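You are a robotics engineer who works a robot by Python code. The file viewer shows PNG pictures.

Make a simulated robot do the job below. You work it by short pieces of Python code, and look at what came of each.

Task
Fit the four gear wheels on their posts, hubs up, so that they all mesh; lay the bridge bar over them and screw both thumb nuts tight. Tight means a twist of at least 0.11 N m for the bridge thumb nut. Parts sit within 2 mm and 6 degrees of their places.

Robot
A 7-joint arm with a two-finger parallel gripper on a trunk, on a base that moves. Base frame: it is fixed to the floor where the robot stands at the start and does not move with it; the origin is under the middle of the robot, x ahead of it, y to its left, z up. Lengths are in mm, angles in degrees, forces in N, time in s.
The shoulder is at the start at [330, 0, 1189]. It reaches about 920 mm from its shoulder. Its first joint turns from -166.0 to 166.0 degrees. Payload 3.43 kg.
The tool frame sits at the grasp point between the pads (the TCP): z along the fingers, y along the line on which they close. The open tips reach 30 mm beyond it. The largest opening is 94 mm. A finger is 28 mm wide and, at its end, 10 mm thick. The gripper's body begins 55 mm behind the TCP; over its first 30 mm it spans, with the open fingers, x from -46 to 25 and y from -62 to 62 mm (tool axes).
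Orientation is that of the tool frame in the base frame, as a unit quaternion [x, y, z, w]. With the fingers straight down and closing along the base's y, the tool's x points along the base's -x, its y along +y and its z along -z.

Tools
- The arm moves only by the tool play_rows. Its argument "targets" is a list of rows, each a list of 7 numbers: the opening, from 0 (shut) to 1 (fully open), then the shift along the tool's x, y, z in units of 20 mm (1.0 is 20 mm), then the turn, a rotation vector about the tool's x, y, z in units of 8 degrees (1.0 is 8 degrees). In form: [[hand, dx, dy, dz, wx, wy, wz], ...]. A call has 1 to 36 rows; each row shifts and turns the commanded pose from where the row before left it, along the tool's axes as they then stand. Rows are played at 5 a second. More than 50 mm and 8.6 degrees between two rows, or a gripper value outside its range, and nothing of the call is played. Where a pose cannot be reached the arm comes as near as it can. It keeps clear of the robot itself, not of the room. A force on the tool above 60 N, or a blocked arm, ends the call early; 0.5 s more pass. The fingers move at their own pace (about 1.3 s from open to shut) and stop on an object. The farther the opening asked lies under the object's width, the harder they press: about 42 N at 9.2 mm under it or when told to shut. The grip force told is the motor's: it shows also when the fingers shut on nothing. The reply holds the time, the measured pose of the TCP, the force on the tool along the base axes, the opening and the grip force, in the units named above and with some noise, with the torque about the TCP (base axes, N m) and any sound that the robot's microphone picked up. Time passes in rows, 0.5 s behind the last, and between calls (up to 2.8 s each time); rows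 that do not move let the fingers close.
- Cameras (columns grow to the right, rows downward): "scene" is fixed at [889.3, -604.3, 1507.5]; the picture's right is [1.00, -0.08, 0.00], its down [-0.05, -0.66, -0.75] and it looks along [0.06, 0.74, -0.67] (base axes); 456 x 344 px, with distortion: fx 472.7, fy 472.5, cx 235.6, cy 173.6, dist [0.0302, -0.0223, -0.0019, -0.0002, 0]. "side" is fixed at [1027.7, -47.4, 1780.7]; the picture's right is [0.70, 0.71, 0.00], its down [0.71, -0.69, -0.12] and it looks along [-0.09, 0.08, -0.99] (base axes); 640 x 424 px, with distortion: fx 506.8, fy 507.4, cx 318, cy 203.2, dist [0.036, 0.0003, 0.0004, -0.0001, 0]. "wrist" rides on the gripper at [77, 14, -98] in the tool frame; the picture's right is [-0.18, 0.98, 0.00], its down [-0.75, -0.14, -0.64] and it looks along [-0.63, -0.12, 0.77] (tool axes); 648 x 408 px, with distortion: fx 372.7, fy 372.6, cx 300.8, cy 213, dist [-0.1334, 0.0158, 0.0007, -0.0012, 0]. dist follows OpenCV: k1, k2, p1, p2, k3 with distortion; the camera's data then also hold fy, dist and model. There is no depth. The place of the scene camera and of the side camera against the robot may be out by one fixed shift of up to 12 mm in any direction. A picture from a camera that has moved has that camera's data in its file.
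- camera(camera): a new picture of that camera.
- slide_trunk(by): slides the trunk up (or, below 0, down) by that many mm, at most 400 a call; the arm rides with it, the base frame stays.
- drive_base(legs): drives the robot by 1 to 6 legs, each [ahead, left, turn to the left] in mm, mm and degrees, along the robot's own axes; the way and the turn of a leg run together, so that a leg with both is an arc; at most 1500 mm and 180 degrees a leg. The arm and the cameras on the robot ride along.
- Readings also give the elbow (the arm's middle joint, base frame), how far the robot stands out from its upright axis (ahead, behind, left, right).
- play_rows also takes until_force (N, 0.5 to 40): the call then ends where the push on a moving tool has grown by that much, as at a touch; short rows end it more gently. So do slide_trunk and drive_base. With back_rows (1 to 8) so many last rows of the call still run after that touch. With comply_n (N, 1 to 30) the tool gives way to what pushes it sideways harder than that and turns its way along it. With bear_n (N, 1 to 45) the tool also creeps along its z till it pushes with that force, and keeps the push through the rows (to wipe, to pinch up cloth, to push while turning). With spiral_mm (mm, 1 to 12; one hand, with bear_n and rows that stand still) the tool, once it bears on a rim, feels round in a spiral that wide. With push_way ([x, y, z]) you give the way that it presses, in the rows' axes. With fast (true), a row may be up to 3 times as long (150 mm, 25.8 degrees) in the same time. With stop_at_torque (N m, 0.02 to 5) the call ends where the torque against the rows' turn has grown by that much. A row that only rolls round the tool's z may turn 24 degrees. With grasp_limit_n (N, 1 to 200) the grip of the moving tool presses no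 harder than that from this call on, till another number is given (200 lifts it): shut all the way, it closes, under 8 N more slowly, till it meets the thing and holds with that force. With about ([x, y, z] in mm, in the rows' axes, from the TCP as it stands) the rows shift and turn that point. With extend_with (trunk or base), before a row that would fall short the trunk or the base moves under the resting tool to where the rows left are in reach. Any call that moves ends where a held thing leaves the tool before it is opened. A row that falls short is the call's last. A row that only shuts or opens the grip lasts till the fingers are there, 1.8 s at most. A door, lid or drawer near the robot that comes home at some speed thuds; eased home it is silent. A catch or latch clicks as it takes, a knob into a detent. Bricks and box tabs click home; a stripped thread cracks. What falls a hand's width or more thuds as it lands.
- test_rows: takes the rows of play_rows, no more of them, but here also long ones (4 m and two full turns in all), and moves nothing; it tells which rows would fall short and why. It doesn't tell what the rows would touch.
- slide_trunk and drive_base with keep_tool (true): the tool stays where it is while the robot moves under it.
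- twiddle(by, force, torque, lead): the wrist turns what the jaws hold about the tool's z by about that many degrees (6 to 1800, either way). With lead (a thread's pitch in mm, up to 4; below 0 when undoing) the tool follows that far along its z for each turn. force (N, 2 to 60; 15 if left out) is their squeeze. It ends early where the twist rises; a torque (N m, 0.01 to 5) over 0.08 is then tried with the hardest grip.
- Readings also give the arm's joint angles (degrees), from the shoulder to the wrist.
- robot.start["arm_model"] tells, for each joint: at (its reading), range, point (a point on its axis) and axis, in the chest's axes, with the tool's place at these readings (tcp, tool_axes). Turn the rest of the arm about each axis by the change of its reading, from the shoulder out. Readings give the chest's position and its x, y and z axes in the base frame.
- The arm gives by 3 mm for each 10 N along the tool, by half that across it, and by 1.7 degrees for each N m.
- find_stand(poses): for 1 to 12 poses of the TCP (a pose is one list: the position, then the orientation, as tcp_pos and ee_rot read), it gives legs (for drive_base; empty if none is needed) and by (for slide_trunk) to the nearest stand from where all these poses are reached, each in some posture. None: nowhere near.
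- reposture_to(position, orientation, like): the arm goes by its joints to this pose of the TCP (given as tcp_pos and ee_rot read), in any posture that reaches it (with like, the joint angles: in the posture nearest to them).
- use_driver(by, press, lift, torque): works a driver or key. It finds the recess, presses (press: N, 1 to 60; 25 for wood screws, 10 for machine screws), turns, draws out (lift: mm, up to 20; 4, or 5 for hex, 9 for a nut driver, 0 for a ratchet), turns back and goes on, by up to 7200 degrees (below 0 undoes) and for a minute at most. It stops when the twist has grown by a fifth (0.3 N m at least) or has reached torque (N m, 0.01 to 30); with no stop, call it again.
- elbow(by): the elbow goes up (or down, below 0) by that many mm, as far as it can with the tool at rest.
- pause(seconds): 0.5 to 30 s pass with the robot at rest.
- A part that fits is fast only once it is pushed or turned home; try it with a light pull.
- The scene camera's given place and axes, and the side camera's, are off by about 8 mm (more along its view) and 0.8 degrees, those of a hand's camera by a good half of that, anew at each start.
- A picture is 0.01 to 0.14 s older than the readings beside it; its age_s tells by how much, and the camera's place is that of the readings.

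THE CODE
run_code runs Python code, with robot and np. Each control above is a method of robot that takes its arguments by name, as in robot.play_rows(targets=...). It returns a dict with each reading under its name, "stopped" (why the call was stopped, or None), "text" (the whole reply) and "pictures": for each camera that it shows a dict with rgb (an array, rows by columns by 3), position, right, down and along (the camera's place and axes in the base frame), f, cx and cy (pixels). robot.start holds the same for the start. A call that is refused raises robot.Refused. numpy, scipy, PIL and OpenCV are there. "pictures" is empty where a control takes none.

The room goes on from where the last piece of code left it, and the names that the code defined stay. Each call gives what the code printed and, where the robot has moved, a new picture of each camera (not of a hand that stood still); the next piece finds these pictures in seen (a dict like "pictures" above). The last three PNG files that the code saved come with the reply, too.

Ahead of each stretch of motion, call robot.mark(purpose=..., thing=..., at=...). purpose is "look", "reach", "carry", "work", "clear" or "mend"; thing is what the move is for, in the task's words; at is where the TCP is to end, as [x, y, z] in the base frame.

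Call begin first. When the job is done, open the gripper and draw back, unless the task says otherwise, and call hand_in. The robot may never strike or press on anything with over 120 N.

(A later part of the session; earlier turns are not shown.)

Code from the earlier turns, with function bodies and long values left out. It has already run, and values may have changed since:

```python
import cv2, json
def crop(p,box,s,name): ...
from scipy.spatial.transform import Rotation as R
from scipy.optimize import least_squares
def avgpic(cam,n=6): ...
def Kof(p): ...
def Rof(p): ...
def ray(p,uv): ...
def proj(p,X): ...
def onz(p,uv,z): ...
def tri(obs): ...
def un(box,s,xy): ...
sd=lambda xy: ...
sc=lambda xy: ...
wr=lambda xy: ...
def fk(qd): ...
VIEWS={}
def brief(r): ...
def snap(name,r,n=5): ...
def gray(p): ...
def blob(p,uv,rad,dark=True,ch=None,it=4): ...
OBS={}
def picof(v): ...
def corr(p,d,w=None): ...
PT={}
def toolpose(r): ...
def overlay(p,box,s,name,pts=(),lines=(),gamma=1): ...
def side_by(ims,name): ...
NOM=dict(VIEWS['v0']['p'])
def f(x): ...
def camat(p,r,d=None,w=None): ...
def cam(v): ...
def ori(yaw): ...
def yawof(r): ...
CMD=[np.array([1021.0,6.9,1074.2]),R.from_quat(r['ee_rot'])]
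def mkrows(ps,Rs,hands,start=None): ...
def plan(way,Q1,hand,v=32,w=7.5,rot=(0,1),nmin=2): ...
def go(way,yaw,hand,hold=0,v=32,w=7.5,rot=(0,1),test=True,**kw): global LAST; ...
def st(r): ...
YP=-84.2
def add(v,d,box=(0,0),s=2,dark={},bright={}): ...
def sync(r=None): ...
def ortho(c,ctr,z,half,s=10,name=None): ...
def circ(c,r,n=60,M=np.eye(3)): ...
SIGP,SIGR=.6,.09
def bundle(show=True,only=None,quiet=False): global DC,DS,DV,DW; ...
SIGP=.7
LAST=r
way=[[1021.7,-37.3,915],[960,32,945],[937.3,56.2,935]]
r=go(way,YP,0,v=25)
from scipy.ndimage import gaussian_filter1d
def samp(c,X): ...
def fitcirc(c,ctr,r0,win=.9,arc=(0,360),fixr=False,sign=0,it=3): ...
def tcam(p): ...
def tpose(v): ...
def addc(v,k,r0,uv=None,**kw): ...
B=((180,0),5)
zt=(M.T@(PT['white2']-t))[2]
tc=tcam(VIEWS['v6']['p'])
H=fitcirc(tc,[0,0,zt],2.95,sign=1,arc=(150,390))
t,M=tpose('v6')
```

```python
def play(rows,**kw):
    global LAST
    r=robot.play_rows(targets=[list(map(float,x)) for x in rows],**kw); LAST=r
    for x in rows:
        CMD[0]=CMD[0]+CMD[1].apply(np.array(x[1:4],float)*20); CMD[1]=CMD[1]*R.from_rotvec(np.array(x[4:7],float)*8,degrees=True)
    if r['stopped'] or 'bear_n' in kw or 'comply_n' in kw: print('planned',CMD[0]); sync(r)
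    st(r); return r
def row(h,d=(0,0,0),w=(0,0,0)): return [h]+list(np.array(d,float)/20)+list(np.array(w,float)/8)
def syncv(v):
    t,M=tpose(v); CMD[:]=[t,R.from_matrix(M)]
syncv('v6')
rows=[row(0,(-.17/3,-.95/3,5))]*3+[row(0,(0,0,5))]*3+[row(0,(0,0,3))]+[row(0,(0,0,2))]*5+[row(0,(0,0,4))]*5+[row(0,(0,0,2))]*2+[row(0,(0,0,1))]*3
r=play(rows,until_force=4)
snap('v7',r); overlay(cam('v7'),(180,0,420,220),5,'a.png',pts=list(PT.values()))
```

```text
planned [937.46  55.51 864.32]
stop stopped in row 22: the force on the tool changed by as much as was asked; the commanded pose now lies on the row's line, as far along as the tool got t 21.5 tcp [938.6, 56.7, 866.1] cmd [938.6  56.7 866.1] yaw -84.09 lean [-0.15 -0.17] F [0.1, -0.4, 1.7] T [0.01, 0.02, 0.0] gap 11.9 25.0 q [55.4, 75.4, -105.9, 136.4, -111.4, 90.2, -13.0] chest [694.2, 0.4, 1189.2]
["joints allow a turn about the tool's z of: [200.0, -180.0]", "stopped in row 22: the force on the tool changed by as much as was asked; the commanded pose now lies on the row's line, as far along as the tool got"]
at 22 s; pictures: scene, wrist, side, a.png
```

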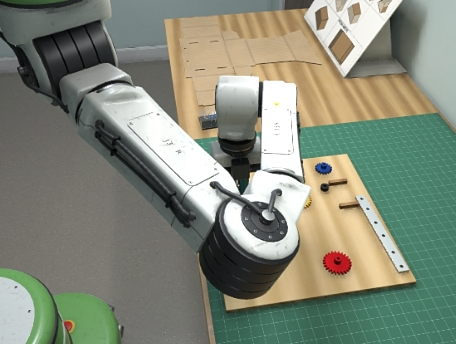

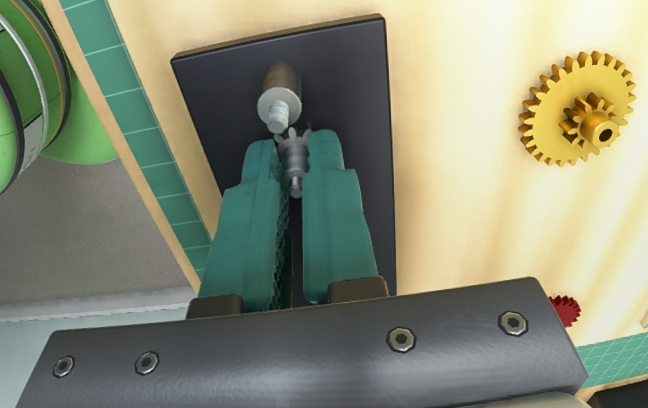

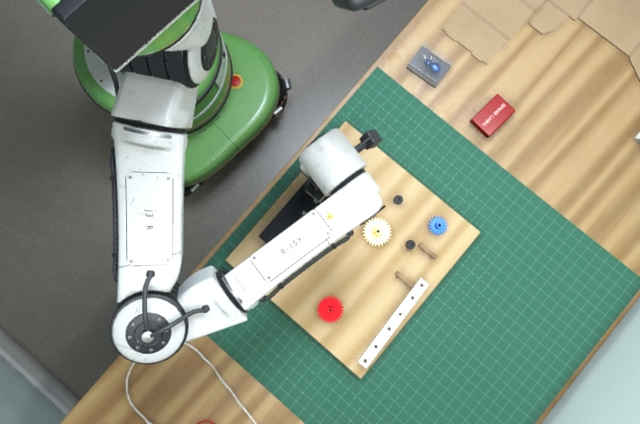

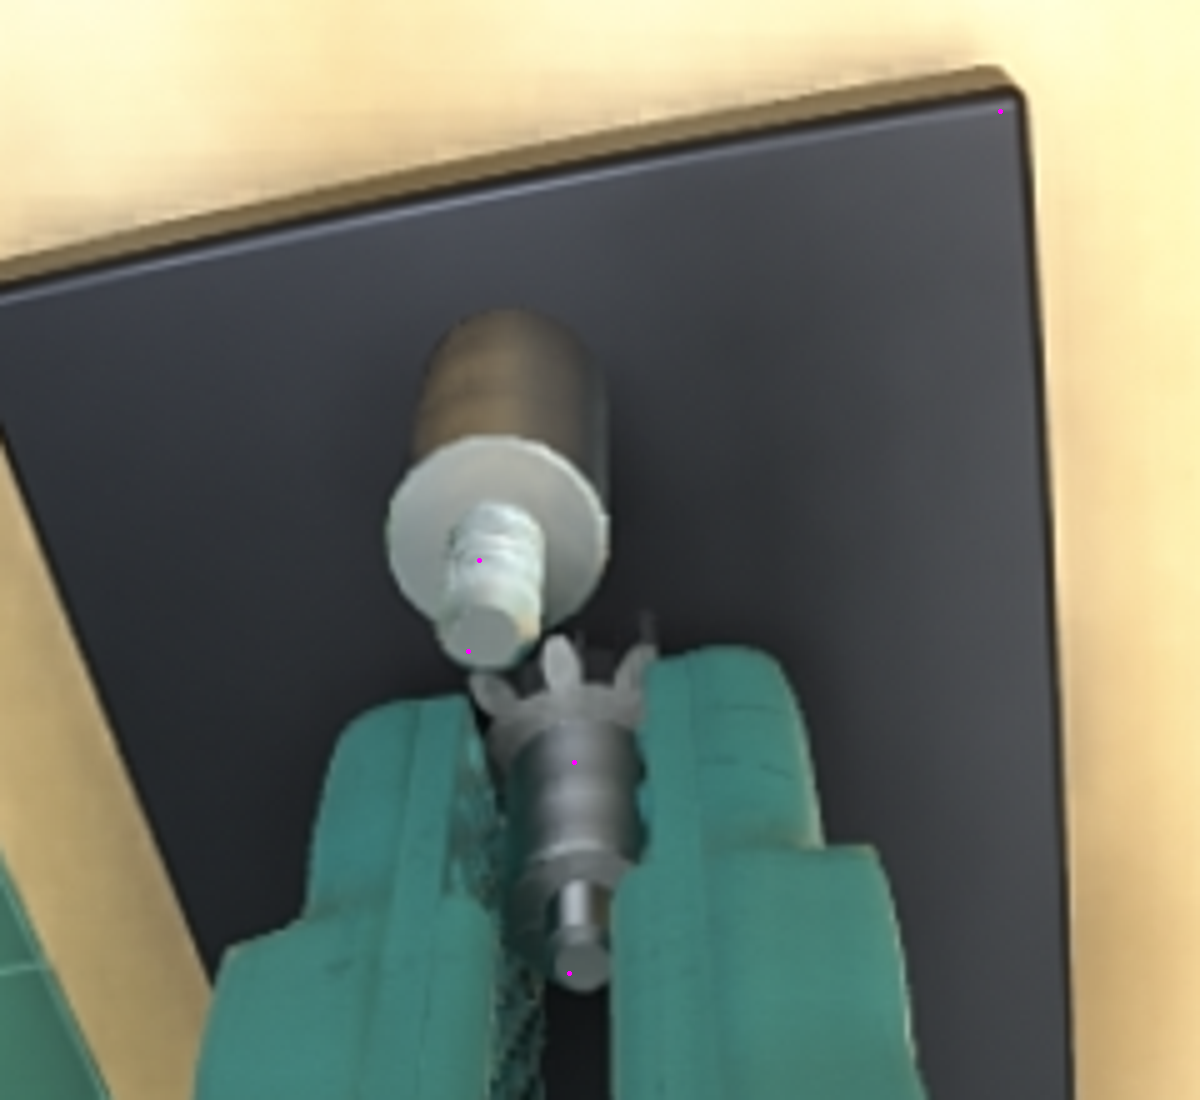

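```python
robot.mark(purpose='clear',thing='white gear wheel',at=[937.5,55.5,866])
r=play([row(26/94)])
snap('v8',r)
for v in['v7','v8']:
    addc(v,'cA',7,un(*B,(497,537)),sign=-1,arc=(-40,220)); addc(v,'yel',3,(606,136),sign=1)
    add(v,{'p2':(1022,94)},*B); add(v,{'p1':(171,60)},s=1)
addc('v8','t1',2.9,un(*B,(583,957)),sign=-1,arc=(180,360))
OBS.pop(('v8','t1'))
bundle(only=['b1','t1','t2','yel','c1','cA'],quiet=True)
side_by([ortho(cam('v8'),PT['c1'],830.3,18,16),ortho(cam('v8'),PT['yel'],815.9,32,10)],'a.png')
side_by([ortho(cam('v6'),PT['yel'],815.9,32,10),ortho(cam('v2'),PT['yel'],815.9,32,10)],'b.png')
side_by([ortho(cam('v2'),PT['red'],815.9,30,10),ortho(cam('v2'),PT['blue'],815.9,30,10)],'c.png')
```

```text
stop None t 22.7 tcp [938.8, 56.7, 865.8] cmd [938.6  56.7 866.1] yaw -84.16 lean [-0.15 -0.17] F [-0.1, 0.4, -0.1] T [-0.01, -0.01, 0.01] gap 25.9 0.1 q [55.4, 75.3, -105.9, 136.4, -111.4, 90.2, -13.0] chest [694.2, 0.4, 1189.2]
['mean force: [-0.27, 0.17, 0.99]', "joints allow a turn about the tool's z of: [200.0, -180.0]"]
v7 cA [1.23 1.2  0.  ] r 7.01 e 0.033
v7 yel [0.82 1.43 0.  ] r 3.0 e 0.038
p2 [384.   18.4] shift [0. 0.] pred err [ 4.25 -3.54]
p1 [171.  60.] shift [0. 0.] pred err [ 2.76 -4.14]
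v8 cA [1.24 1.25 0.  ] r 6.97 e 0.034
v8 yel [0.9  1.29 0.  ] r 3.02 e 0.035
p2 [384.   18.4] shift [0. 0.] pred err [ 4.85 -3.64]
p1 [171.  60.] shift [0. 0.] pred err [ 3.6  -4.63]
v8 t1 [1.6  1.03 0.  ] r 2.63 e 0.18
v7 rms 0.06 [] [-0.83 -0.72  0.22 -0.01 -0.02 -0.01]
v8 rms 0.14 [] [-0.88 -0.7   0.43 -0.02  0.07  0.05]
DW [ 1.06 -2.6   3.87  0.5  -0.09  0.12] [0.33 0.32 0.61 0.06 0.08 0.1 ] [ 76.51  15.27 -93.17]
b1 [866.65 170.93 809.24] [0.69 0.75 0.75]
c1 [937.55  56.23 823.78] [0.37 0.39 0.7 ]
cA [934.45  85.67 848.12] [0.39 0.4  0.68]
t1 [937.55  56.23 853.05] [0.37 0.39 0.66]
t2 [941.53  18.16 853.06] [0.37 0.38 0.66]
yel [1065.28   61.32  833.73] [0.44 0.44 0.69]
at 23 s; pictures: scene, wrist, side, a.png, b.png, c.png
```

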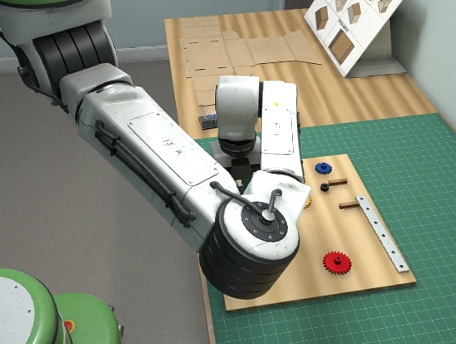

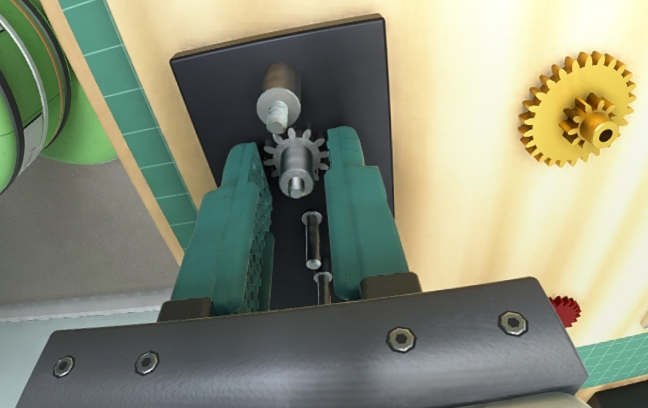

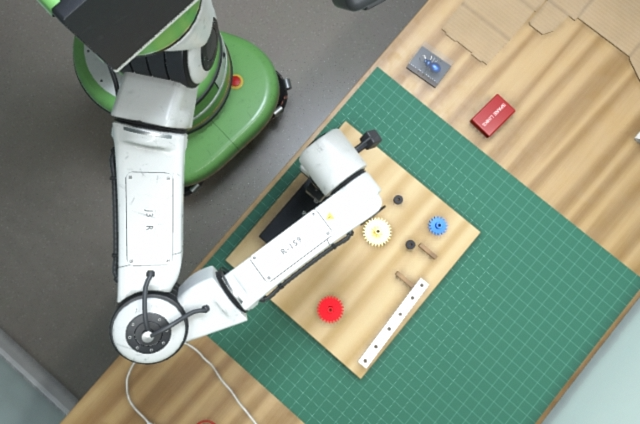

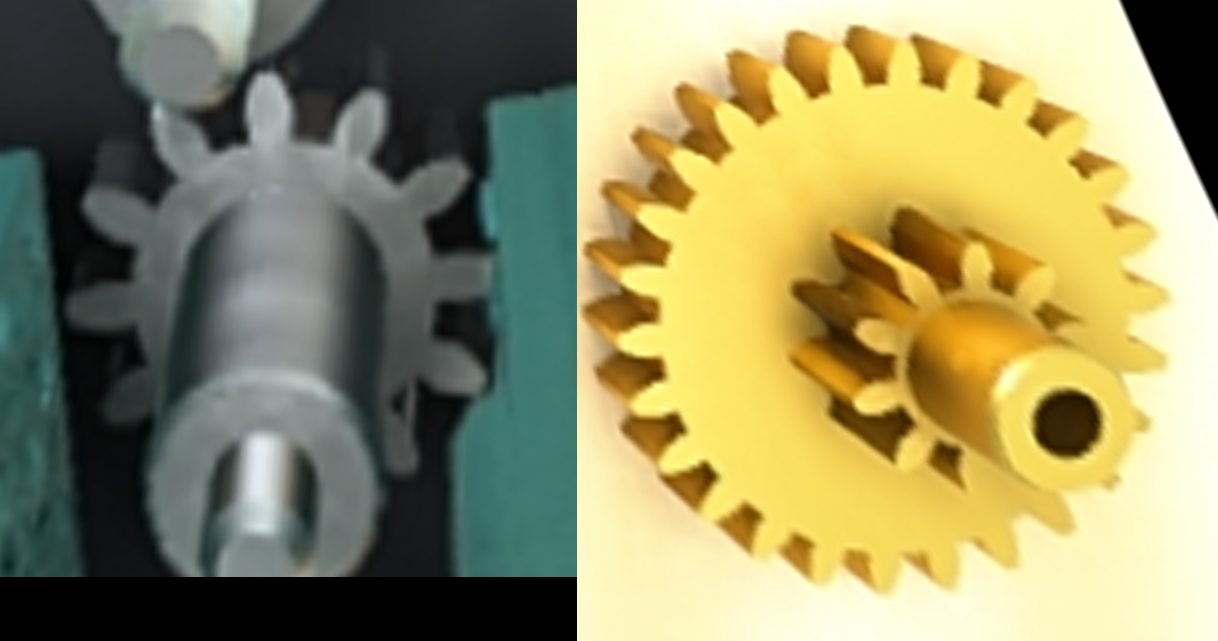

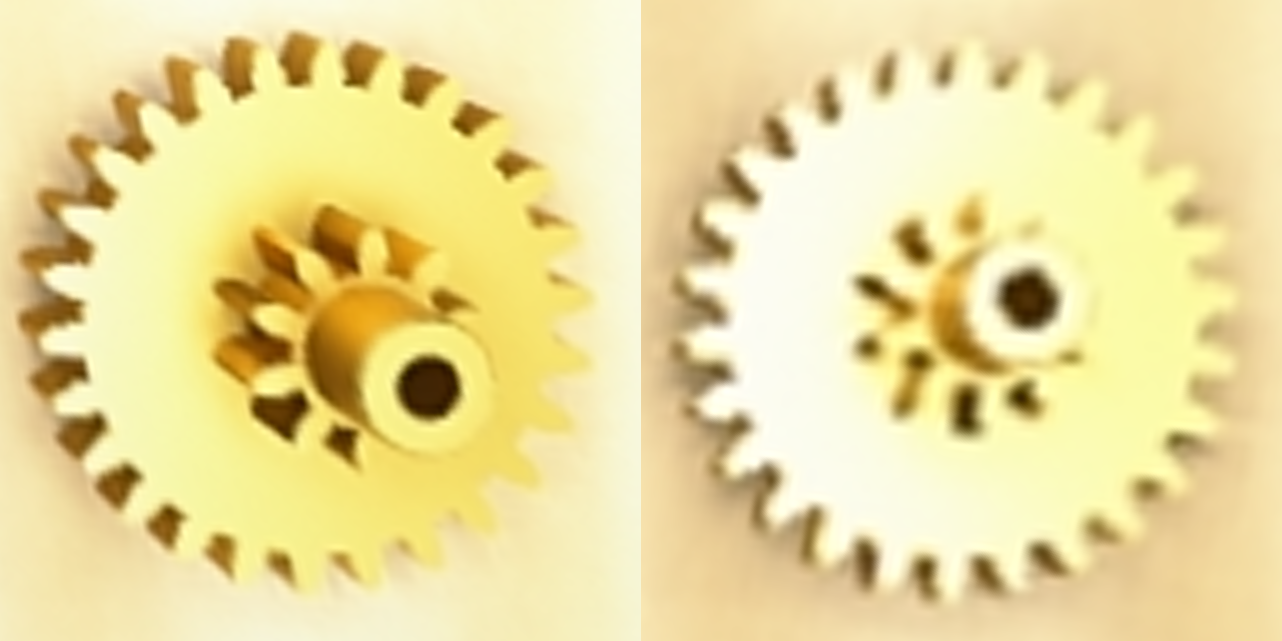

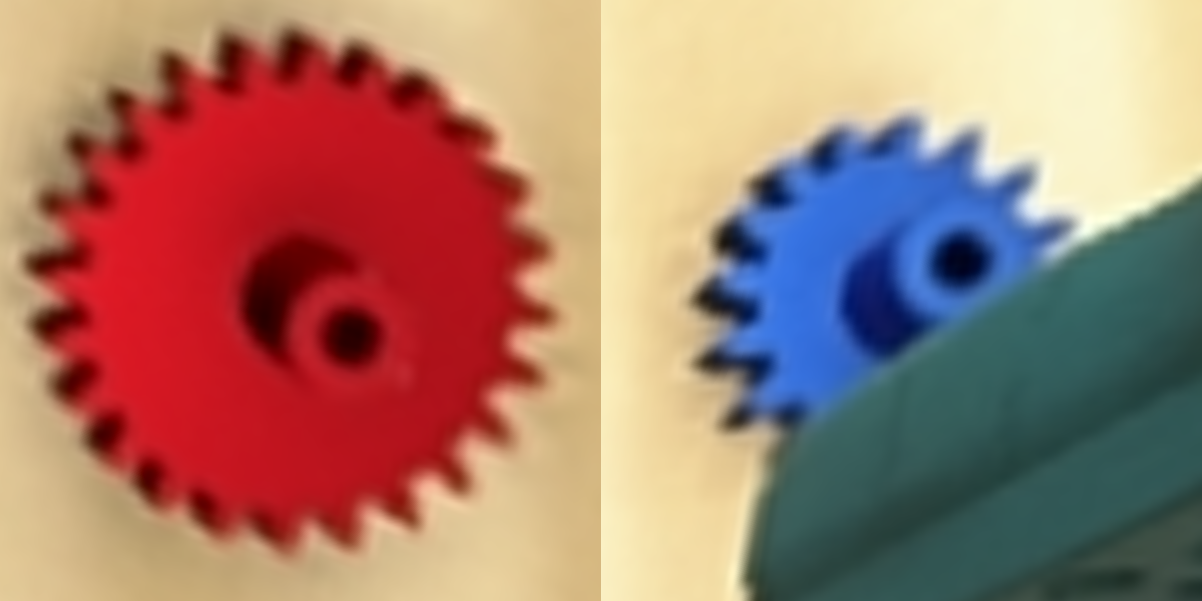

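```python
MOD=1.9
def outline(N,bl=.4,n=7):
    rp=MOD*N/2; rb=rp*np.cos(np.radians(20)); ra=rp+MOD; rf=rp-1.2*MOD; inv=lambda a:np.tan(a)-a
    rr=np.linspace(rf,ra,n); h=(np.pi*MOD/2-bl)/2/rp+inv(np.radians(20))-inv(np.arccos(np.minimum(1,rb/rr)))
    A=np.concatenate([np.r_[-h,h[::-1]]+2*np.pi*k/N for k in range(N)]); Rr=np.tile(np.r_[rr,rr[::-1]],N); return A,Rr
def gearpts(ctr,N,ph):
    A,Rr=outline(N); A=A+np.radians(ph); return np.array(ctr)+np.c_[Rr*np.cos(A),Rr*np.sin(A),0*A]
from scipy.optimize import minimize
def fitgear(c,ctr,N,arc=(0,360),free=True,signed=True):
    ctr=np.array(ctr,float)
    def sc_(x):
        P=gearpts(ctr+[x[1],x[2],0],N,x[0]); Q=np.roll(P,-1,0); m=(P+Q)/2; d=Q-P; l=np.linalg.norm(d,axis=1); nrm=np.c_[d[:,1],-d[:,0],0*l]/l[:,None]
        a=(np.degrees(np.arctan2(m[:,1]-ctr[1],m[:,0]-ctr[0]))-arc[0])%360; w=np.ones(len(a)) if arc[1]-arc[0]>=360 else np.clip(np.minimum(a,arc[1]-arc[0]-a)/5,0,1)
        I=samp(c,np.stack([m-.25*nrm,m+.25*nrm])); g=(I[0]-I[1]).sum(1) if signed else np.linalg.norm(I[0]-I[1],axis=1)
        return -(g*w*np.minimum(l,.8)).sum()/w.sum()
    phs=np.linspace(0,360/N,40,endpoint=False); p0=phs[np.argmin([sc_([p,0,0]) for p in phs])]
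    if free: x0=np.array([p0,0,0]); s=minimize(sc_,x0,method='Nelder-Mead',options=dict(initial_simplex=np.r_[[x0],x0+np.diag([10/N,.3,.3])],xatol=.005)); x=s.x
    else: s=minimize(lambda p:sc_([p[0],0,0]),[p0],method='Nelder-Mead',options=dict(initial_simplex=[[p0],[p0+10/N]],xatol=.005)); x=[s.x[0],0,0]
    return ctr+[x[1],x[2],0],x[0]%(360/N),-s.fun
gw=fitgear(cam('v8'),PT['c1']+[0,0,6],12,arc=(-40,215)); gy=fitgear(cam('v8'),PT['yel']-[0,0,18],28,arc=(20,280)); print(gw,gy,fitgear(cam('v6'),PT['yel']-[0,0,18],28,arc=(20,280)),fitgear(cam('v8'),PT['yel']-[0,0,10],10,arc=(30,250)))
side_by([overlay(cam('v8'),(250,110,340,200),7,None,lines=[gearpts(gw[0],12,gw[1])]),overlay(cam('v8'),(510,45,640,175),5,None,lines=[gearpts(gy[0],28,gy[1])])],'a.png')
syncv('v8')
robot.mark(purpose='reach',thing='yellow gear wheel',at=[1065.2,61.3,855.5])
x,y=CMD[0][:2]
r=go([[x,y,885],[x,y,915],[1065.2,61.3,905],[1065.2,61.3,875],[1065.2,61.3,855.5]],YP,26/94,v=22)
snap('v9',r); t,M=toolpose(r)
overlay(cam('v9'),(190,60,410,230),5,'b.png',pts=[PT['yel']],lines=[[t+M@[0,0,10],t+M@[0,0,40]]])
```

```text
(array([937.34,  55.96, 829.78]), np.float64(5.362184442577371), np.float64(80.35410656036083)) (array([1066.85,   59.85,  815.73]), np.float64(2.330607308342846), np.float64(39.14226253777874)) (array([1067.36,   61.08,  815.73]), np.float64(3.178670363854252), np.float64(40.66798163614685)) (array([1066.07,   61.26,  823.73]), np.float64(18.0275483192802), np.float64(79.50073820211445))
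stop None t 25.5 tcp [1065.0, 61.5, 854.7] cmd [1065.2   61.3  855.5] yaw -84.16 lean [ 0.17 -0.15] F [-0.3, 0.3, -0.9] T [0.01, 0.0, 0.0] gap 25.9 0.0 q [49.2, 76.0, -100.2, 113.6, -107.2, 86.6, -29.9] chest [694.3, 0.5, 1189.1]
["joints allow a turn about the tool's z of: [210.0, -140.0]"]
at 26 s; pictures: scene, wrist, side, a.png, b.png
```

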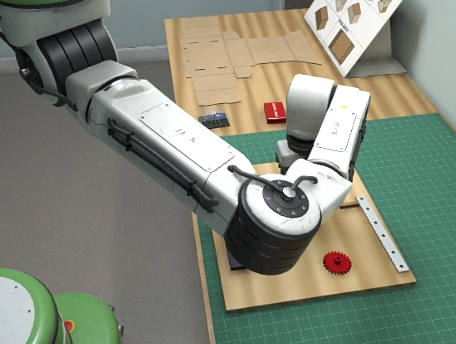

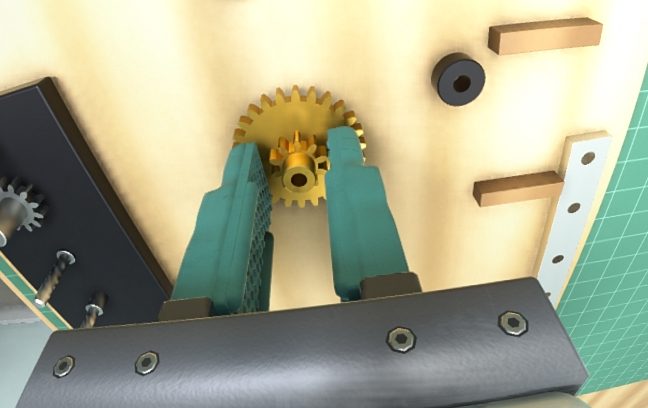

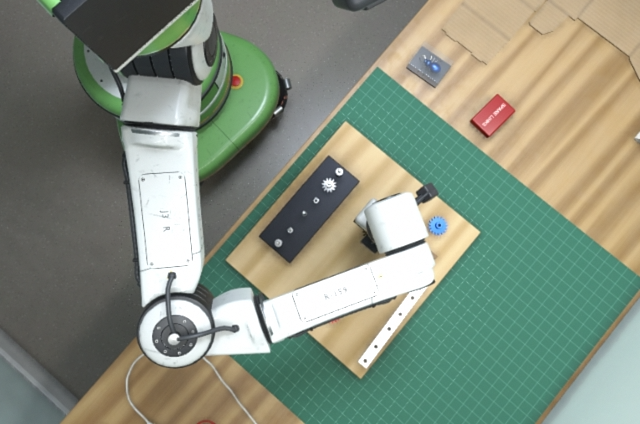

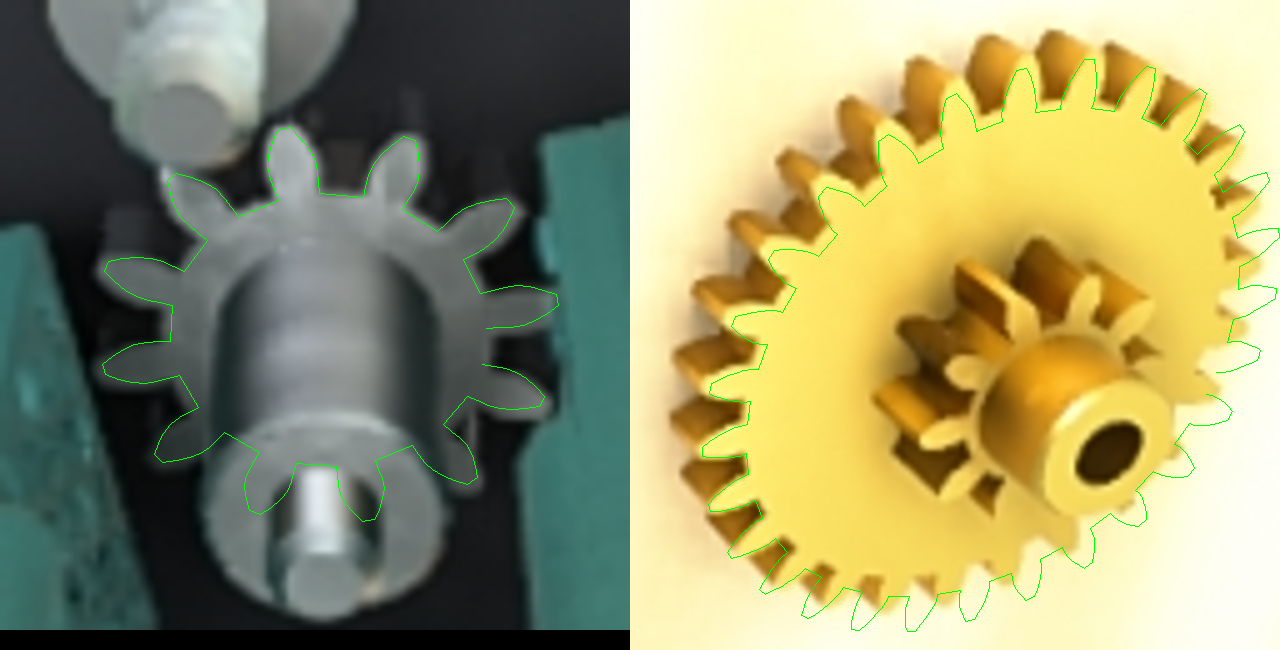

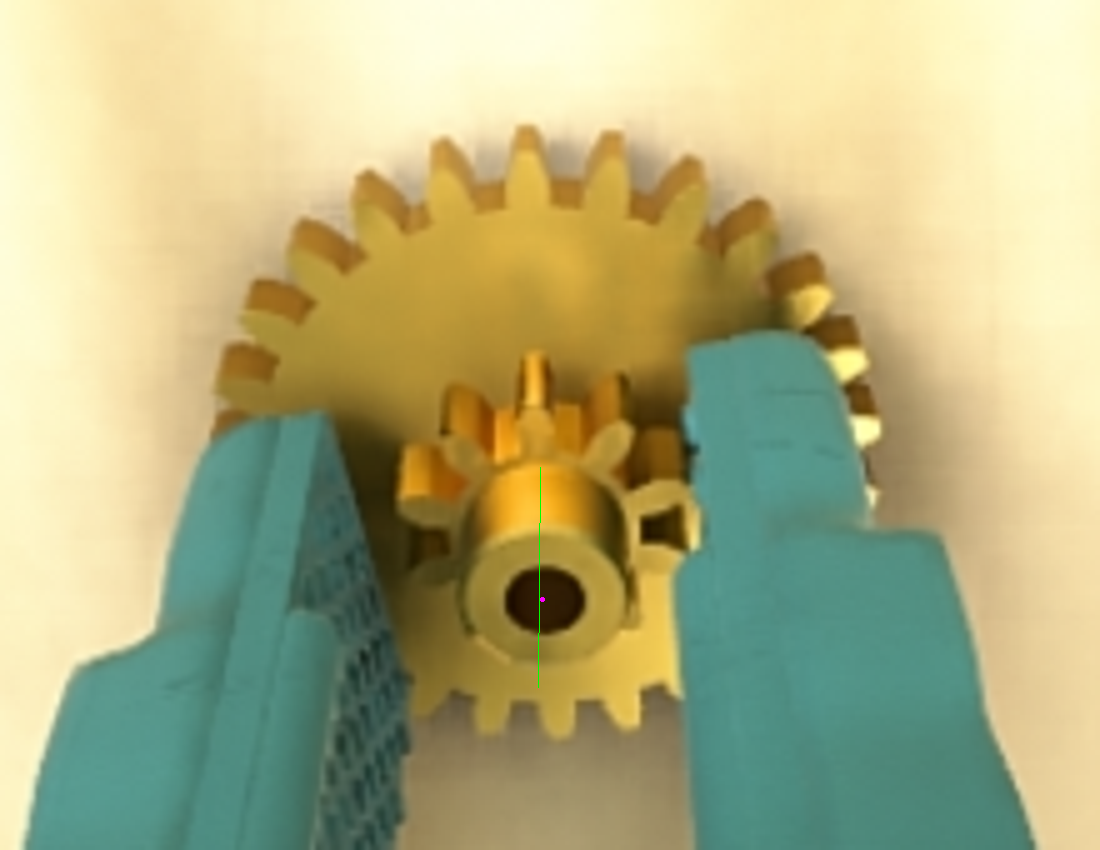

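```python
v='v9'
addc(v,'yel',3,sign=1); addc(v,'n2',3,(462,84),sign=1); addc(v,'h1',3.2,(588,158),sign=1); addc(v,'h2',3.2,(574,208),sign=1); addc(v,'h3',3.2,(558,259),sign=1); addc(v,'t2',2.9,(39.5,303),sign=-1); addc(v,'c2',4.8,(66,258),sign=-1,arc=(-90,150))
addc('v8','c2',4.8,sign=-1,arc=(-40,220)); addc('v8','t2',2.9,sign=-1)
bundle(only=['b1','t1','t2','t3','t4','yel','c1','cA','h1','n2'],quiet=True)
for nm,c,ctr,Ns,arc in [('yel8',cam('v8'),PT['yel']-[0,0,18],(26,27,28),(20,280)),('pin',cam('v8'),PT['yel']-[0,0,10],(9,10,11),(30,250)),('wh',cam('v8'),PT['c1']+[0,0,6],(12,),(-40,215)),('red',cam('v5'),PT['red']-[0,0,10],(24,25,26),(10,250)),('blue',cam('v2'),PT['blue']-[0,0,10],(16,17,18),(40,230))]:
    for N in Ns:
        for MOD in (1.9,1.95,2.0): print(nm,N,MOD,*[np.round(a,2) for a in fitgear(c,ctr,N,arc=arc)])
```

```text
v9 yel [ 0.16 -0.12  0.  ] r 3.02 e 0.025
v9 n2 [ 0.04 -0.33  0.  ] r 3.19 e 0.036
v9 h1 [-0.52 -0.12  0.  ] r 3.35 e 0.072
v9 h2 [-0.58 -0.05  0.  ] r 3.28 e 0.051
v9 h3 [-0.59  0.29  0.  ] r 3.32 e 0.065
v9 t2 [1.98 0.96 0.  ] r 2.92 e 0.232
v9 c2 [1.48 0.58 0.  ] r 4.78 e 0.052
v8 c2 [-0.5  -0.01  0.  ] r 4.85 e 0.059
v8 t2 [-0.41 -0.02  0.  ] r 3.11 e 0.037
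v8 rms 0.17 [] [-0.72 -0.79  0.19 -0.01  0.06  0.07]
v9 rms 0.08 [] [-0.12  0.7   0.9  -0.03  0.09  0.  ]
DW [ 1.14 -2.61  3.87  0.51 -0.12  0.13] [0.33 0.32 0.61 0.06 0.08 0.09] [ 76.51  15.34 -93.17]
b1 [866.77 170.99 808.94] [0.68 0.74 0.72]
c1 [937.62  56.15 823.44] [0.35 0.38 0.67]
cA [934.58  85.6  847.83] [0.37 0.39 0.67]
h1 [1196.09   50.78  815.11] [0.56 0.59 0.73]
n2 [1126.58   89.46  820.49] [0.5  0.5  0.74]
t1 [937.62  56.16 852.79] [0.35 0.38 0.64]
t2 [941.35  18.06 852.78] [0.33 0.37 0.64]
t3 [944.96 -15.82 852.82] [0.33 0.37 0.64]
t4 [948.92 -56.72 852.78] [0.34 0.39 0.64]
yel [1065.29   61.27  833.62] [0.39 0.42 0.67]
yel8 26 1.9 [1065.11   61.78  815.62] 4.38 51.35
yel8 26 1.95 [1065.03   61.46  815.62] 4.75 87.09
yel8 26 2.0 [1065.25   61.34  815.62] 4.85 133.43
yel8 27 1.9 [1066.26   61.42  815.62] 10.35 44.99
yel8 27 1.95 [1066.19   61.03  815.62] 10.58 71.91
yel8 27 2.0 [1066.14   60.64  815.62] 9.89 97.72
yel8 28 1.9 [1066.74   59.53  815.62] 1.53 41.23
yel8 28 1.95 [1067.07   60.25  815.62] 2.28 65.65
yel8 28 2.0 [1067.15   60.35  815.62] 2.52 86.39
pin 9 1.9 [1065.01   61.63  823.62] 2.34 60.36
pin 9 1.95 [1065.1    61.53  823.62] 2.74 80.49
pin 9 2.0 [1065.13   61.48  823.62] 2.84 101.02
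pin 10 1.9 [1065.89   60.77  823.62] 16.85 87.45
pin 10 1.95 [1066.01   60.85  823.62] 16.99 118.22
pin 10 2.0 [1066.1    60.78  823.62] 17.03 140.08
pin 11 1.9 [1064.88   61.79  823.62] 12.11 25.62
pin 11 1.95 [1067.02   60.19  823.62] 28.91 109.03
pin 11 2.0 [1066.95   59.98  823.62] 27.82 113.01
wh 12 1.9 [937.47  55.85 829.44] 5.24 79.76
wh 12 1.95 [937.37  55.7  829.44] 4.93 110.29
wh 12 2.0 [937.43  55.59 829.44] 5.04 129.66
red 24 1.9 [1107.82 -104.78  815.13] 11.06 19.43
red 24 1.95 [1108.06 -105.12  815.13] 10.92 22.29
red 24 2.0 [1108.34 -105.26  815.13] 11.3 26.15
red 25 1.9 [1107.23 -106.43  815.13] 13.04 16.49
red 25 1.95 [1108.67 -106.01  815.13] 1.01 17.98
red 25 2.0 [1108.68 -106.26  815.13] 0.81 23.02
red 26 1.9 [1109.6  -106.48  815.13] 6.6 11.56
red 26 1.95 [1109.23 -106.99  815.13] 5.63 19.29
red 26 2.0 [1109.27 -107.19  815.13] 5.51 19.03
blue 16 1.9 [1136.72  153.11  815.88] 13.85 23.35
blue 16 1.95 [1136.96  153.13  815.88] 13.0 27.13
blue 16 2.0 [1137.28  153.3   815.88] 13.37 29.72
blue 17 1.9 [1137.84  152.49  815.88] 0.12 23.61
blue 17 1.95 [1138.08  152.49  815.88] 20.63 27.52
blue 17 2.0 [1138.25  152.61  815.88] 21.12 29.31
blue 18 1.9 [1138.45  154.68  815.88] 17.1 19.16
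blue 18 1.95 [1138.52  154.56  815.88] 16.39 19.5
blue 18 2.0 [1139.04  154.37  815.88] 15.51 19.49
at 26 s; pictures: none, as the robot has not moved
```

```python
MOD=2.0
def outline(N,bl=.6,n=7):
    rp=MOD*N/2; rb=rp*np.cos(np.radians(20)); ra=rp+1.65; rf=rp-2.45; inv=lambda a:np.tan(a)-a
    rr=np.linspace(rf,ra,n); h=(np.pi*MOD/2-bl)/2/rp+inv(np.radians(20))-inv(np.arccos(np.minimum(1,rb/rr)))
    A=np.concatenate([np.r_[-h,h[::-1]]+2*np.pi*k/N for k in range(N)]); Rr=np.tile(np.r_[rr,rr[::-1]],N); return A,Rr
ims=[]
for nm,c,ctr,Ns,arc in [('yel8',cam('v8'),PT['yel']-[0,0,18],(26,),(20,280)),('pin',cam('v8'),PT['yel']-[0,0,10],(9,10),(30,250)),('wh',cam('v8'),PT['c1']+[0,0,6.4],(12,),(-40,215)),('red',cam('v5'),PT['red']-[0,0,10],(24,25),(10,250))]:
    for N in Ns:
        g=fitgear(c,ctr,N,arc=arc); print(nm,N,g[0]-ctr,g[1:]); L=gearpts(g[0],N,g[1]); uv=proj(c,L); lo=uv.min(0).astype(int)-4; hi=uv.max(0).astype(int)+5
        ims.append(overlay(c,(*lo,*hi),int(450/(hi-lo).max()+.5),None,lines=[L],gamma=.6 if nm=='red' else 1))
side_by(ims[:3],'a.png'); side_by(ims[3:],'b.png')
```

```text
yel8 26 [-0.12  0.07  0.  ] (np.float64(4.751036900359331), np.float64(119.31246616555195))
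pin 9 [-0.18  0.39  0.  ] (np.float64(3.487909891788467), np.float64(82.09302257330857))
pin 10 [ 0.72 -0.46  0.  ] (np.float64(17.04712283388765), np.float64(119.32329117515289))
wh 12 [-0.23 -0.25  0.  ] (np.float64(4.9685278522210385), np.float64(115.72702347283114))
red 24 [0.24 0.39 0.  ] (np.float64(11.745558716949482), np.float64(24.351983108092362))
red 25 [ 0.38 -0.73  0.  ] (np.float64(0.7863671385419062), np.float64(21.901376963455153))
at 26 s; pictures: a.png, b.png
```

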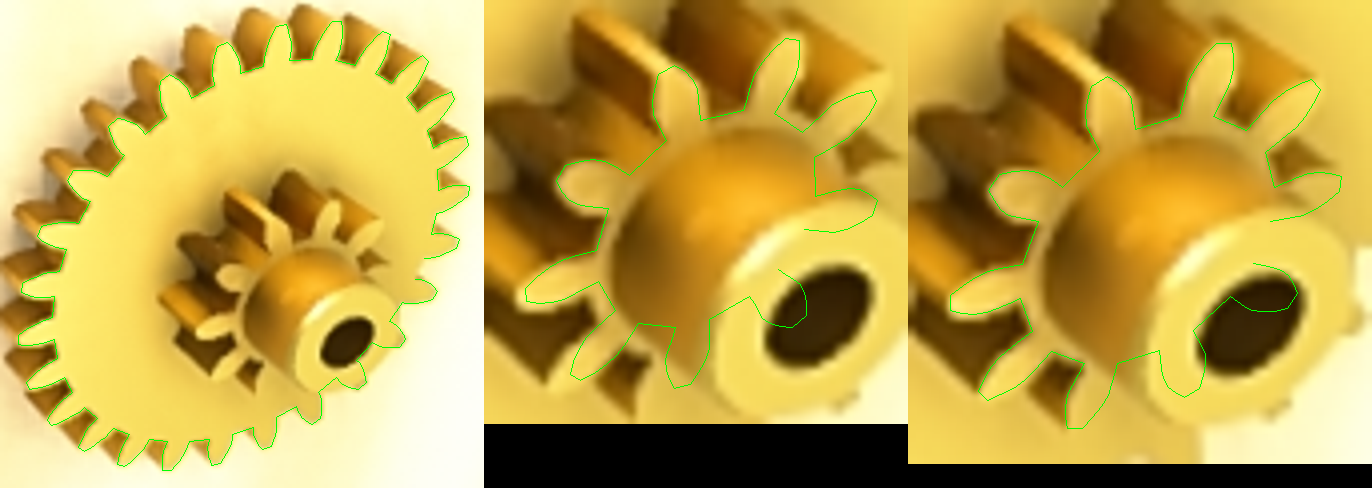

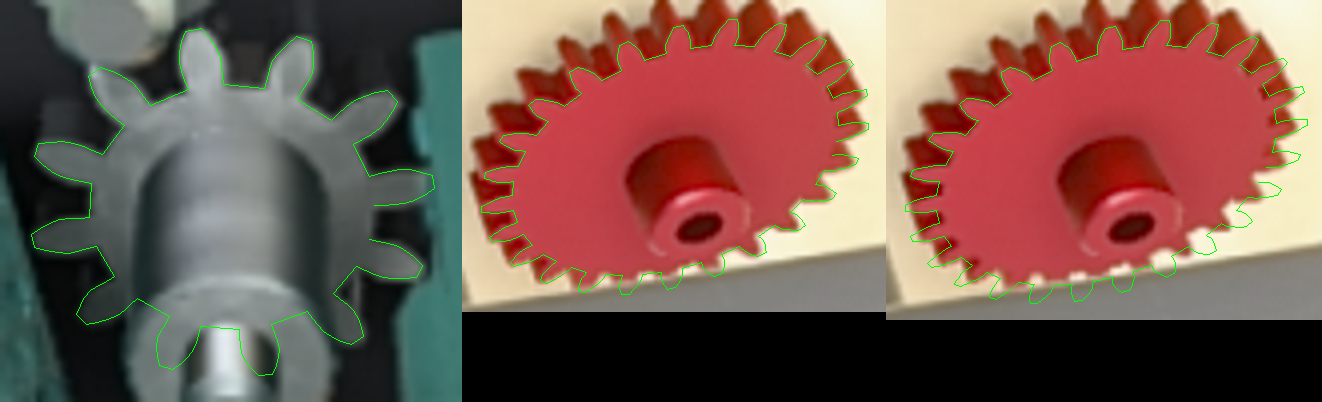

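```python
def meshphase(cA_,NA,phA,cB_,NB):
    th=np.degrees(np.arctan2(cB_[1]-cA_[1],cB_[0]-cA_[0]))
    return (th+180-(phA-th)*NA/NB+180/NB)%(360/NB)
def wrap(a,p): return (a+p/2)%p-p/2
gw=fitgear(cam('v8'),PT['c1']+[0,0,6.4],12,arc=(-40,215)); gy=fitgear(cam('v8'),PT['yel']-[0,0,18],26,arc=(20,280))
dy=wrap(meshphase(PT['t1'],12,gw[1],PT['t2'],26)-gy[1],360/26); print('turn',dy)
syncv('v9'); t,M=tpose('v9'); HY=M.T@(PT['yel']-t); print(HY)
r=play([row(0)],grasp_limit_n=25)
assert 10<r['finger_gap']<14
robot.mark(purpose='carry',thing='yellow gear wheel',at=[941.3,18.1,870])
x,y=CMD[0][:2]; tg=PT['t2']-ori(YP+dy).apply([HY[0],0,0])
r=go([[x,y,900],[1000,38,918],[tg[0]+8,tg[1]+3,916],[tg[0],tg[1],907]],YP+dy,0,v=22,hold=1)
snap('v10',r); overlay(cam('v10'),(150,0,420,220),5,'a.png',pts=list(PT.values()))
```

```text
turn 1.1312525239119324
[-0.89  0.29 21.98]
stop None t 26.5 tcp [1065.4, 61.4, 854.7] cmd [1064.88   62.2   855.6 ] yaw -84.16 lean [ 0.01 -0.16] F [-0.4, 0.9, -1.0] T [-0.01, -0.01, 0.02] gap 21.7 22.7 q [49.2, 76.0, -100.2, 113.5, -107.1, 86.5, -29.9] chest [694.2, 0.4, 1189.1]
['mean force: [0.05, -0.06, -0.09]', "joints allow a turn about the tool's z of: [210.0, -140.0]"]
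Traceback (most recent call last):
  File "code23", line 10, in <module>
    assert 10<r['finger_gap']<14
           ^^^^^^^^^^^^^^^^^^^^^
AssertionError
at 27 s; pictures: scene, wrist, side
```

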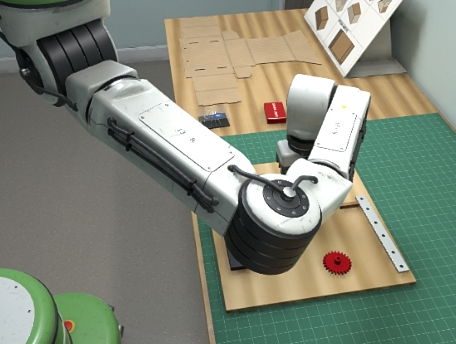

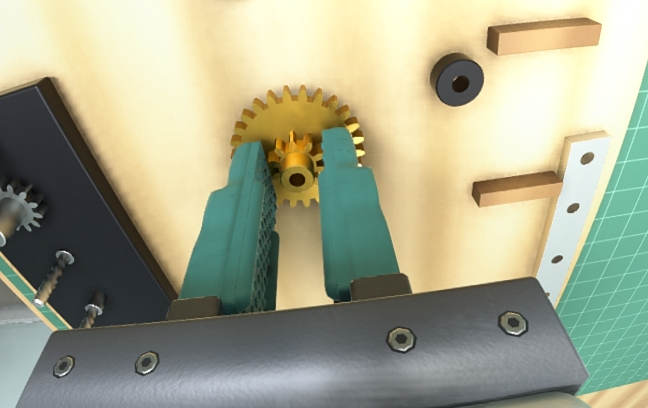

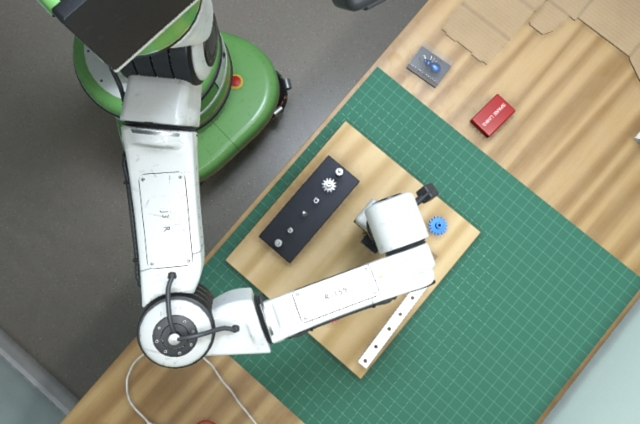

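```python
robot.mark(purpose='mend',thing='yellow gear wheel',at=[1065.2,61.3,858])
r=play([row(26/94),row(26/94,(-.4,0,-1.25)),row(26/94,(-.4,0,-1.25)),row(26/94),row(0),row(0)],grasp_limit_n=25)
snap('g2',r); overlay(cam('g2'),(190,60,410,230),5,'a.png')
```

```text
stop None t 29.3 tcp [1064.5, 60.8, 858.2] cmd [1064.96   61.41  858.1 ] yaw -84.16 lean [ 0.01 -0.16] F [-0.5, -0.3, 0.9] T [-0.02, 0.02, 0.02] gap 12.4 21.9 q [49.4, 76.3, -100.1, 113.7, -106.8, 86.7, -30.0] chest [694.2, 0.4, 1189.2]
['mean force: [-0.42, -0.04, 0.43]', "joints allow a turn about the tool's z of: [210.0, -140.0]"]
at 29 s; pictures: scene, wrist, side, a.png
```

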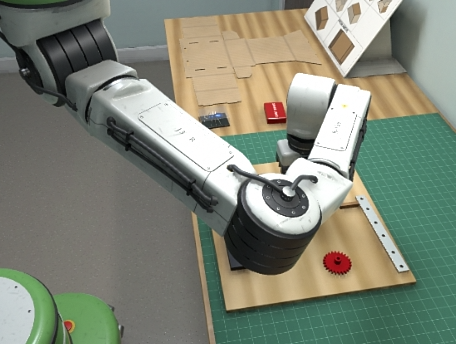

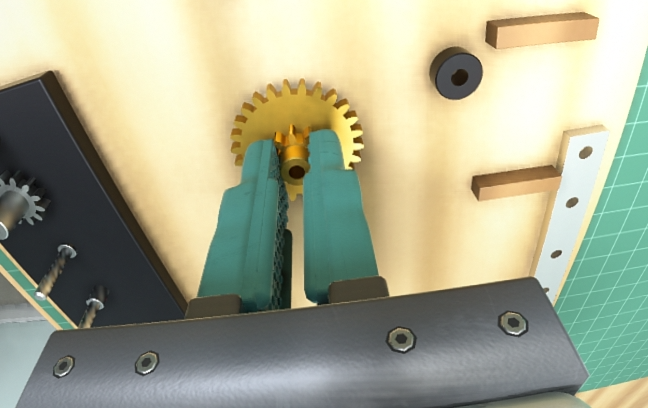

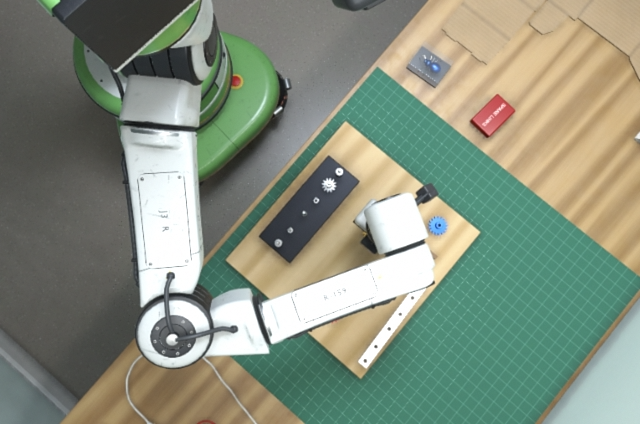

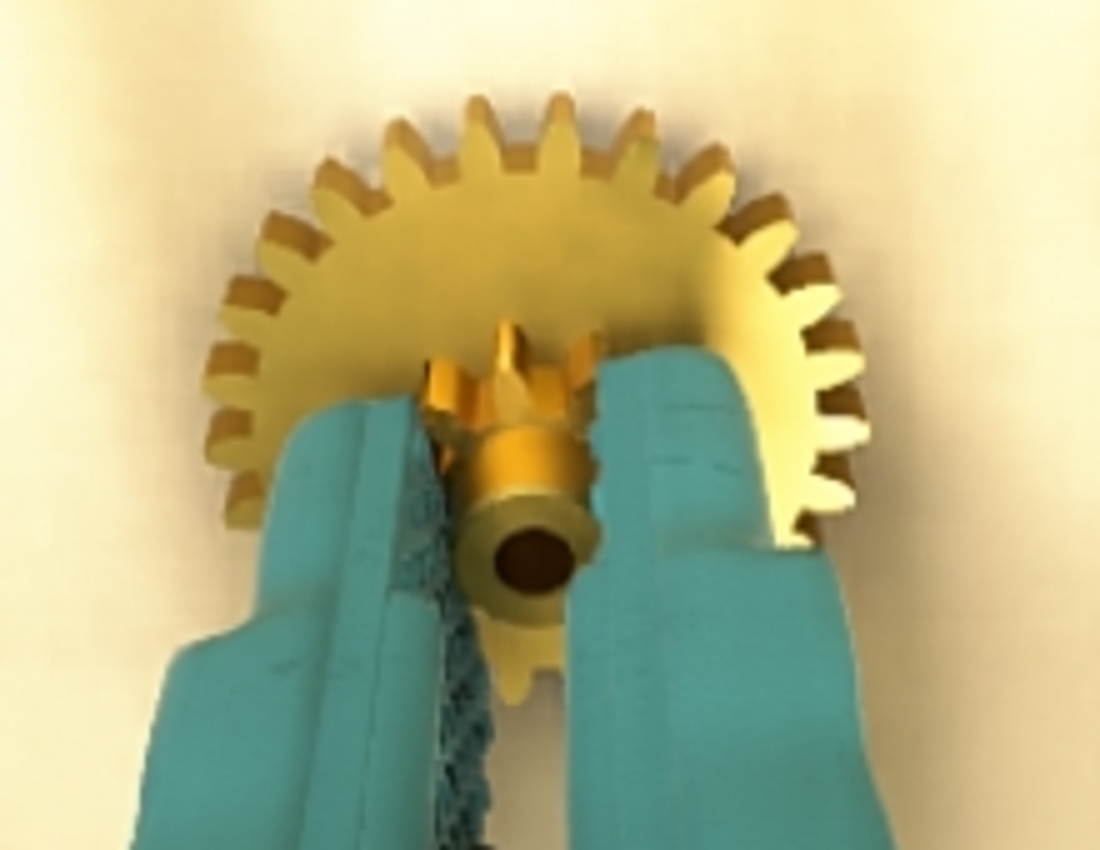

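```python
def loc(v):
    ks=[k for vv,k in OBS if vv==v]
    f=lambda w:np.r_[(proj(camat(VIEWS[v]['p'],VIEWS[v]['r'],None,w),[PT[k] for k in ks])-np.array([OBS[(v,k)] for k in ks])).ravel()/.25,w[:3]/SIGP,w[3:]/SIGR]
    s=least_squares(f,np.zeros(6),loss='soft_l1',f_scale=2); DV[v]=s.x; print('loc',v,s.x,dict(zip(ks,(s.fun[:-6].reshape(-1,2)*.25).round(1).tolist())))
v='g2'
addc(v,'n2',3.2,(459.5,77),sign=1); addc(v,'h1',3.2,(585,152),sign=1); addc(v,'h2',3.2,(572,203),sign=1); addc(v,'h3',3.2,(556,254),sign=1); addc(v,'c2',4.8,(66,252),sign=-1,arc=(-90,150)); loc(v)
c=cam(v); t,M=tpose(v); H=fitcirc(c,PT['yel'],3,sign=1,arc=(50,300)); gy=fitgear(c,H[0]-[0,0,18],26,arc=(0,190),signed=False); gp=fitgear(c,H[0]-[0,0,9],10,arc=(60,150),signed=False,free=False)
print(H,gy,gp,M.T@(H[0]-t),M.T@(gy[0]-t)); HY=M.T@(H[0]-t)
overlay(c,(220,70,380,210),7,'b.png',lines=[gearpts(gy[0],26,gy[1]),gearpts(gy[0]-[0,0,6],26,gy[1])])
dy=wrap(meshphase(PT['t1'],12,gw[1],PT['t2'],26)-gy[1],360/26); print('turn',dy)
syncv(v)
robot.mark(purpose='carry',thing='yellow gear wheel',at=[941.3,18.1,872])
x,y=CMD[0][:2]; tg=PT['t2']-ori(YP+dy).apply([HY[0],HY[1],0])
r=go([[x,y,903],[1000,38,920],[tg[0]+5,tg[1]+2,918],[tg[0],tg[1],909]],YP+dy,0,v=22,hold=1)
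snap('v10',r); overlay(cam('v10'),(150,0,420,220),5,'a.png',pts=list(PT.values()))
```

```text
g2 n2 [-0.56  0.09  0.  ] r 3.18 e 0.025
g2 h1 [-0.75  0.14  0.  ] r 3.35 e 0.05
g2 h2 [-0.8   0.21  0.  ] r 3.33 e 0.066
g2 h3 [-0.83  0.35  0.  ] r 3.3 e 0.046
g2 c2 [-0.24  0.26  0.  ] r 4.77 e 0.043
loc g2 [ 0.44  0.01  0.27 -0.01 -0.02  0.02] {'n2': [-0.0, 0.0], 'h1': [0.0, -0.0], 'h2': [0.0, -0.0], 'h3': [0.0, 0.0], 'c2': [0.0, -0.0]}
(array([1064.64,   61.45,  833.62]), np.float64(3.06), np.float64(0.027)) (array([1064.67,   61.51,  815.62]), np.float64(11.363871112319261), np.float64(51.81127013623208)) (array([1064.64,   61.45,  824.62]), np.float64(24.118359375000004), np.float64(35.699969483825335)) [ 0.75 -0.23 24.85] [ 0.85 -0.2  42.85]
turn -5.4815816880479975
stop None t 31.9 tcp [940.1, 17.0, 907.6] cmd [941.59  17.31 909.  ] yaw -89.76 lean [0.49 0.16] F [-0.3, 0.2, -1.4] T [-0.02, -0.01, 0.02] gap 12.4 22.1 q [63.4, 79.4, -100.1, 139.3, -104.9, 91.3, -13.5] chest [694.2, 0.4, 1189.8]
["joints allow a turn about the tool's z of: [190.0, -160.0]"]
at 32 s; pictures: scene, wrist, side, b.png, a.png
```

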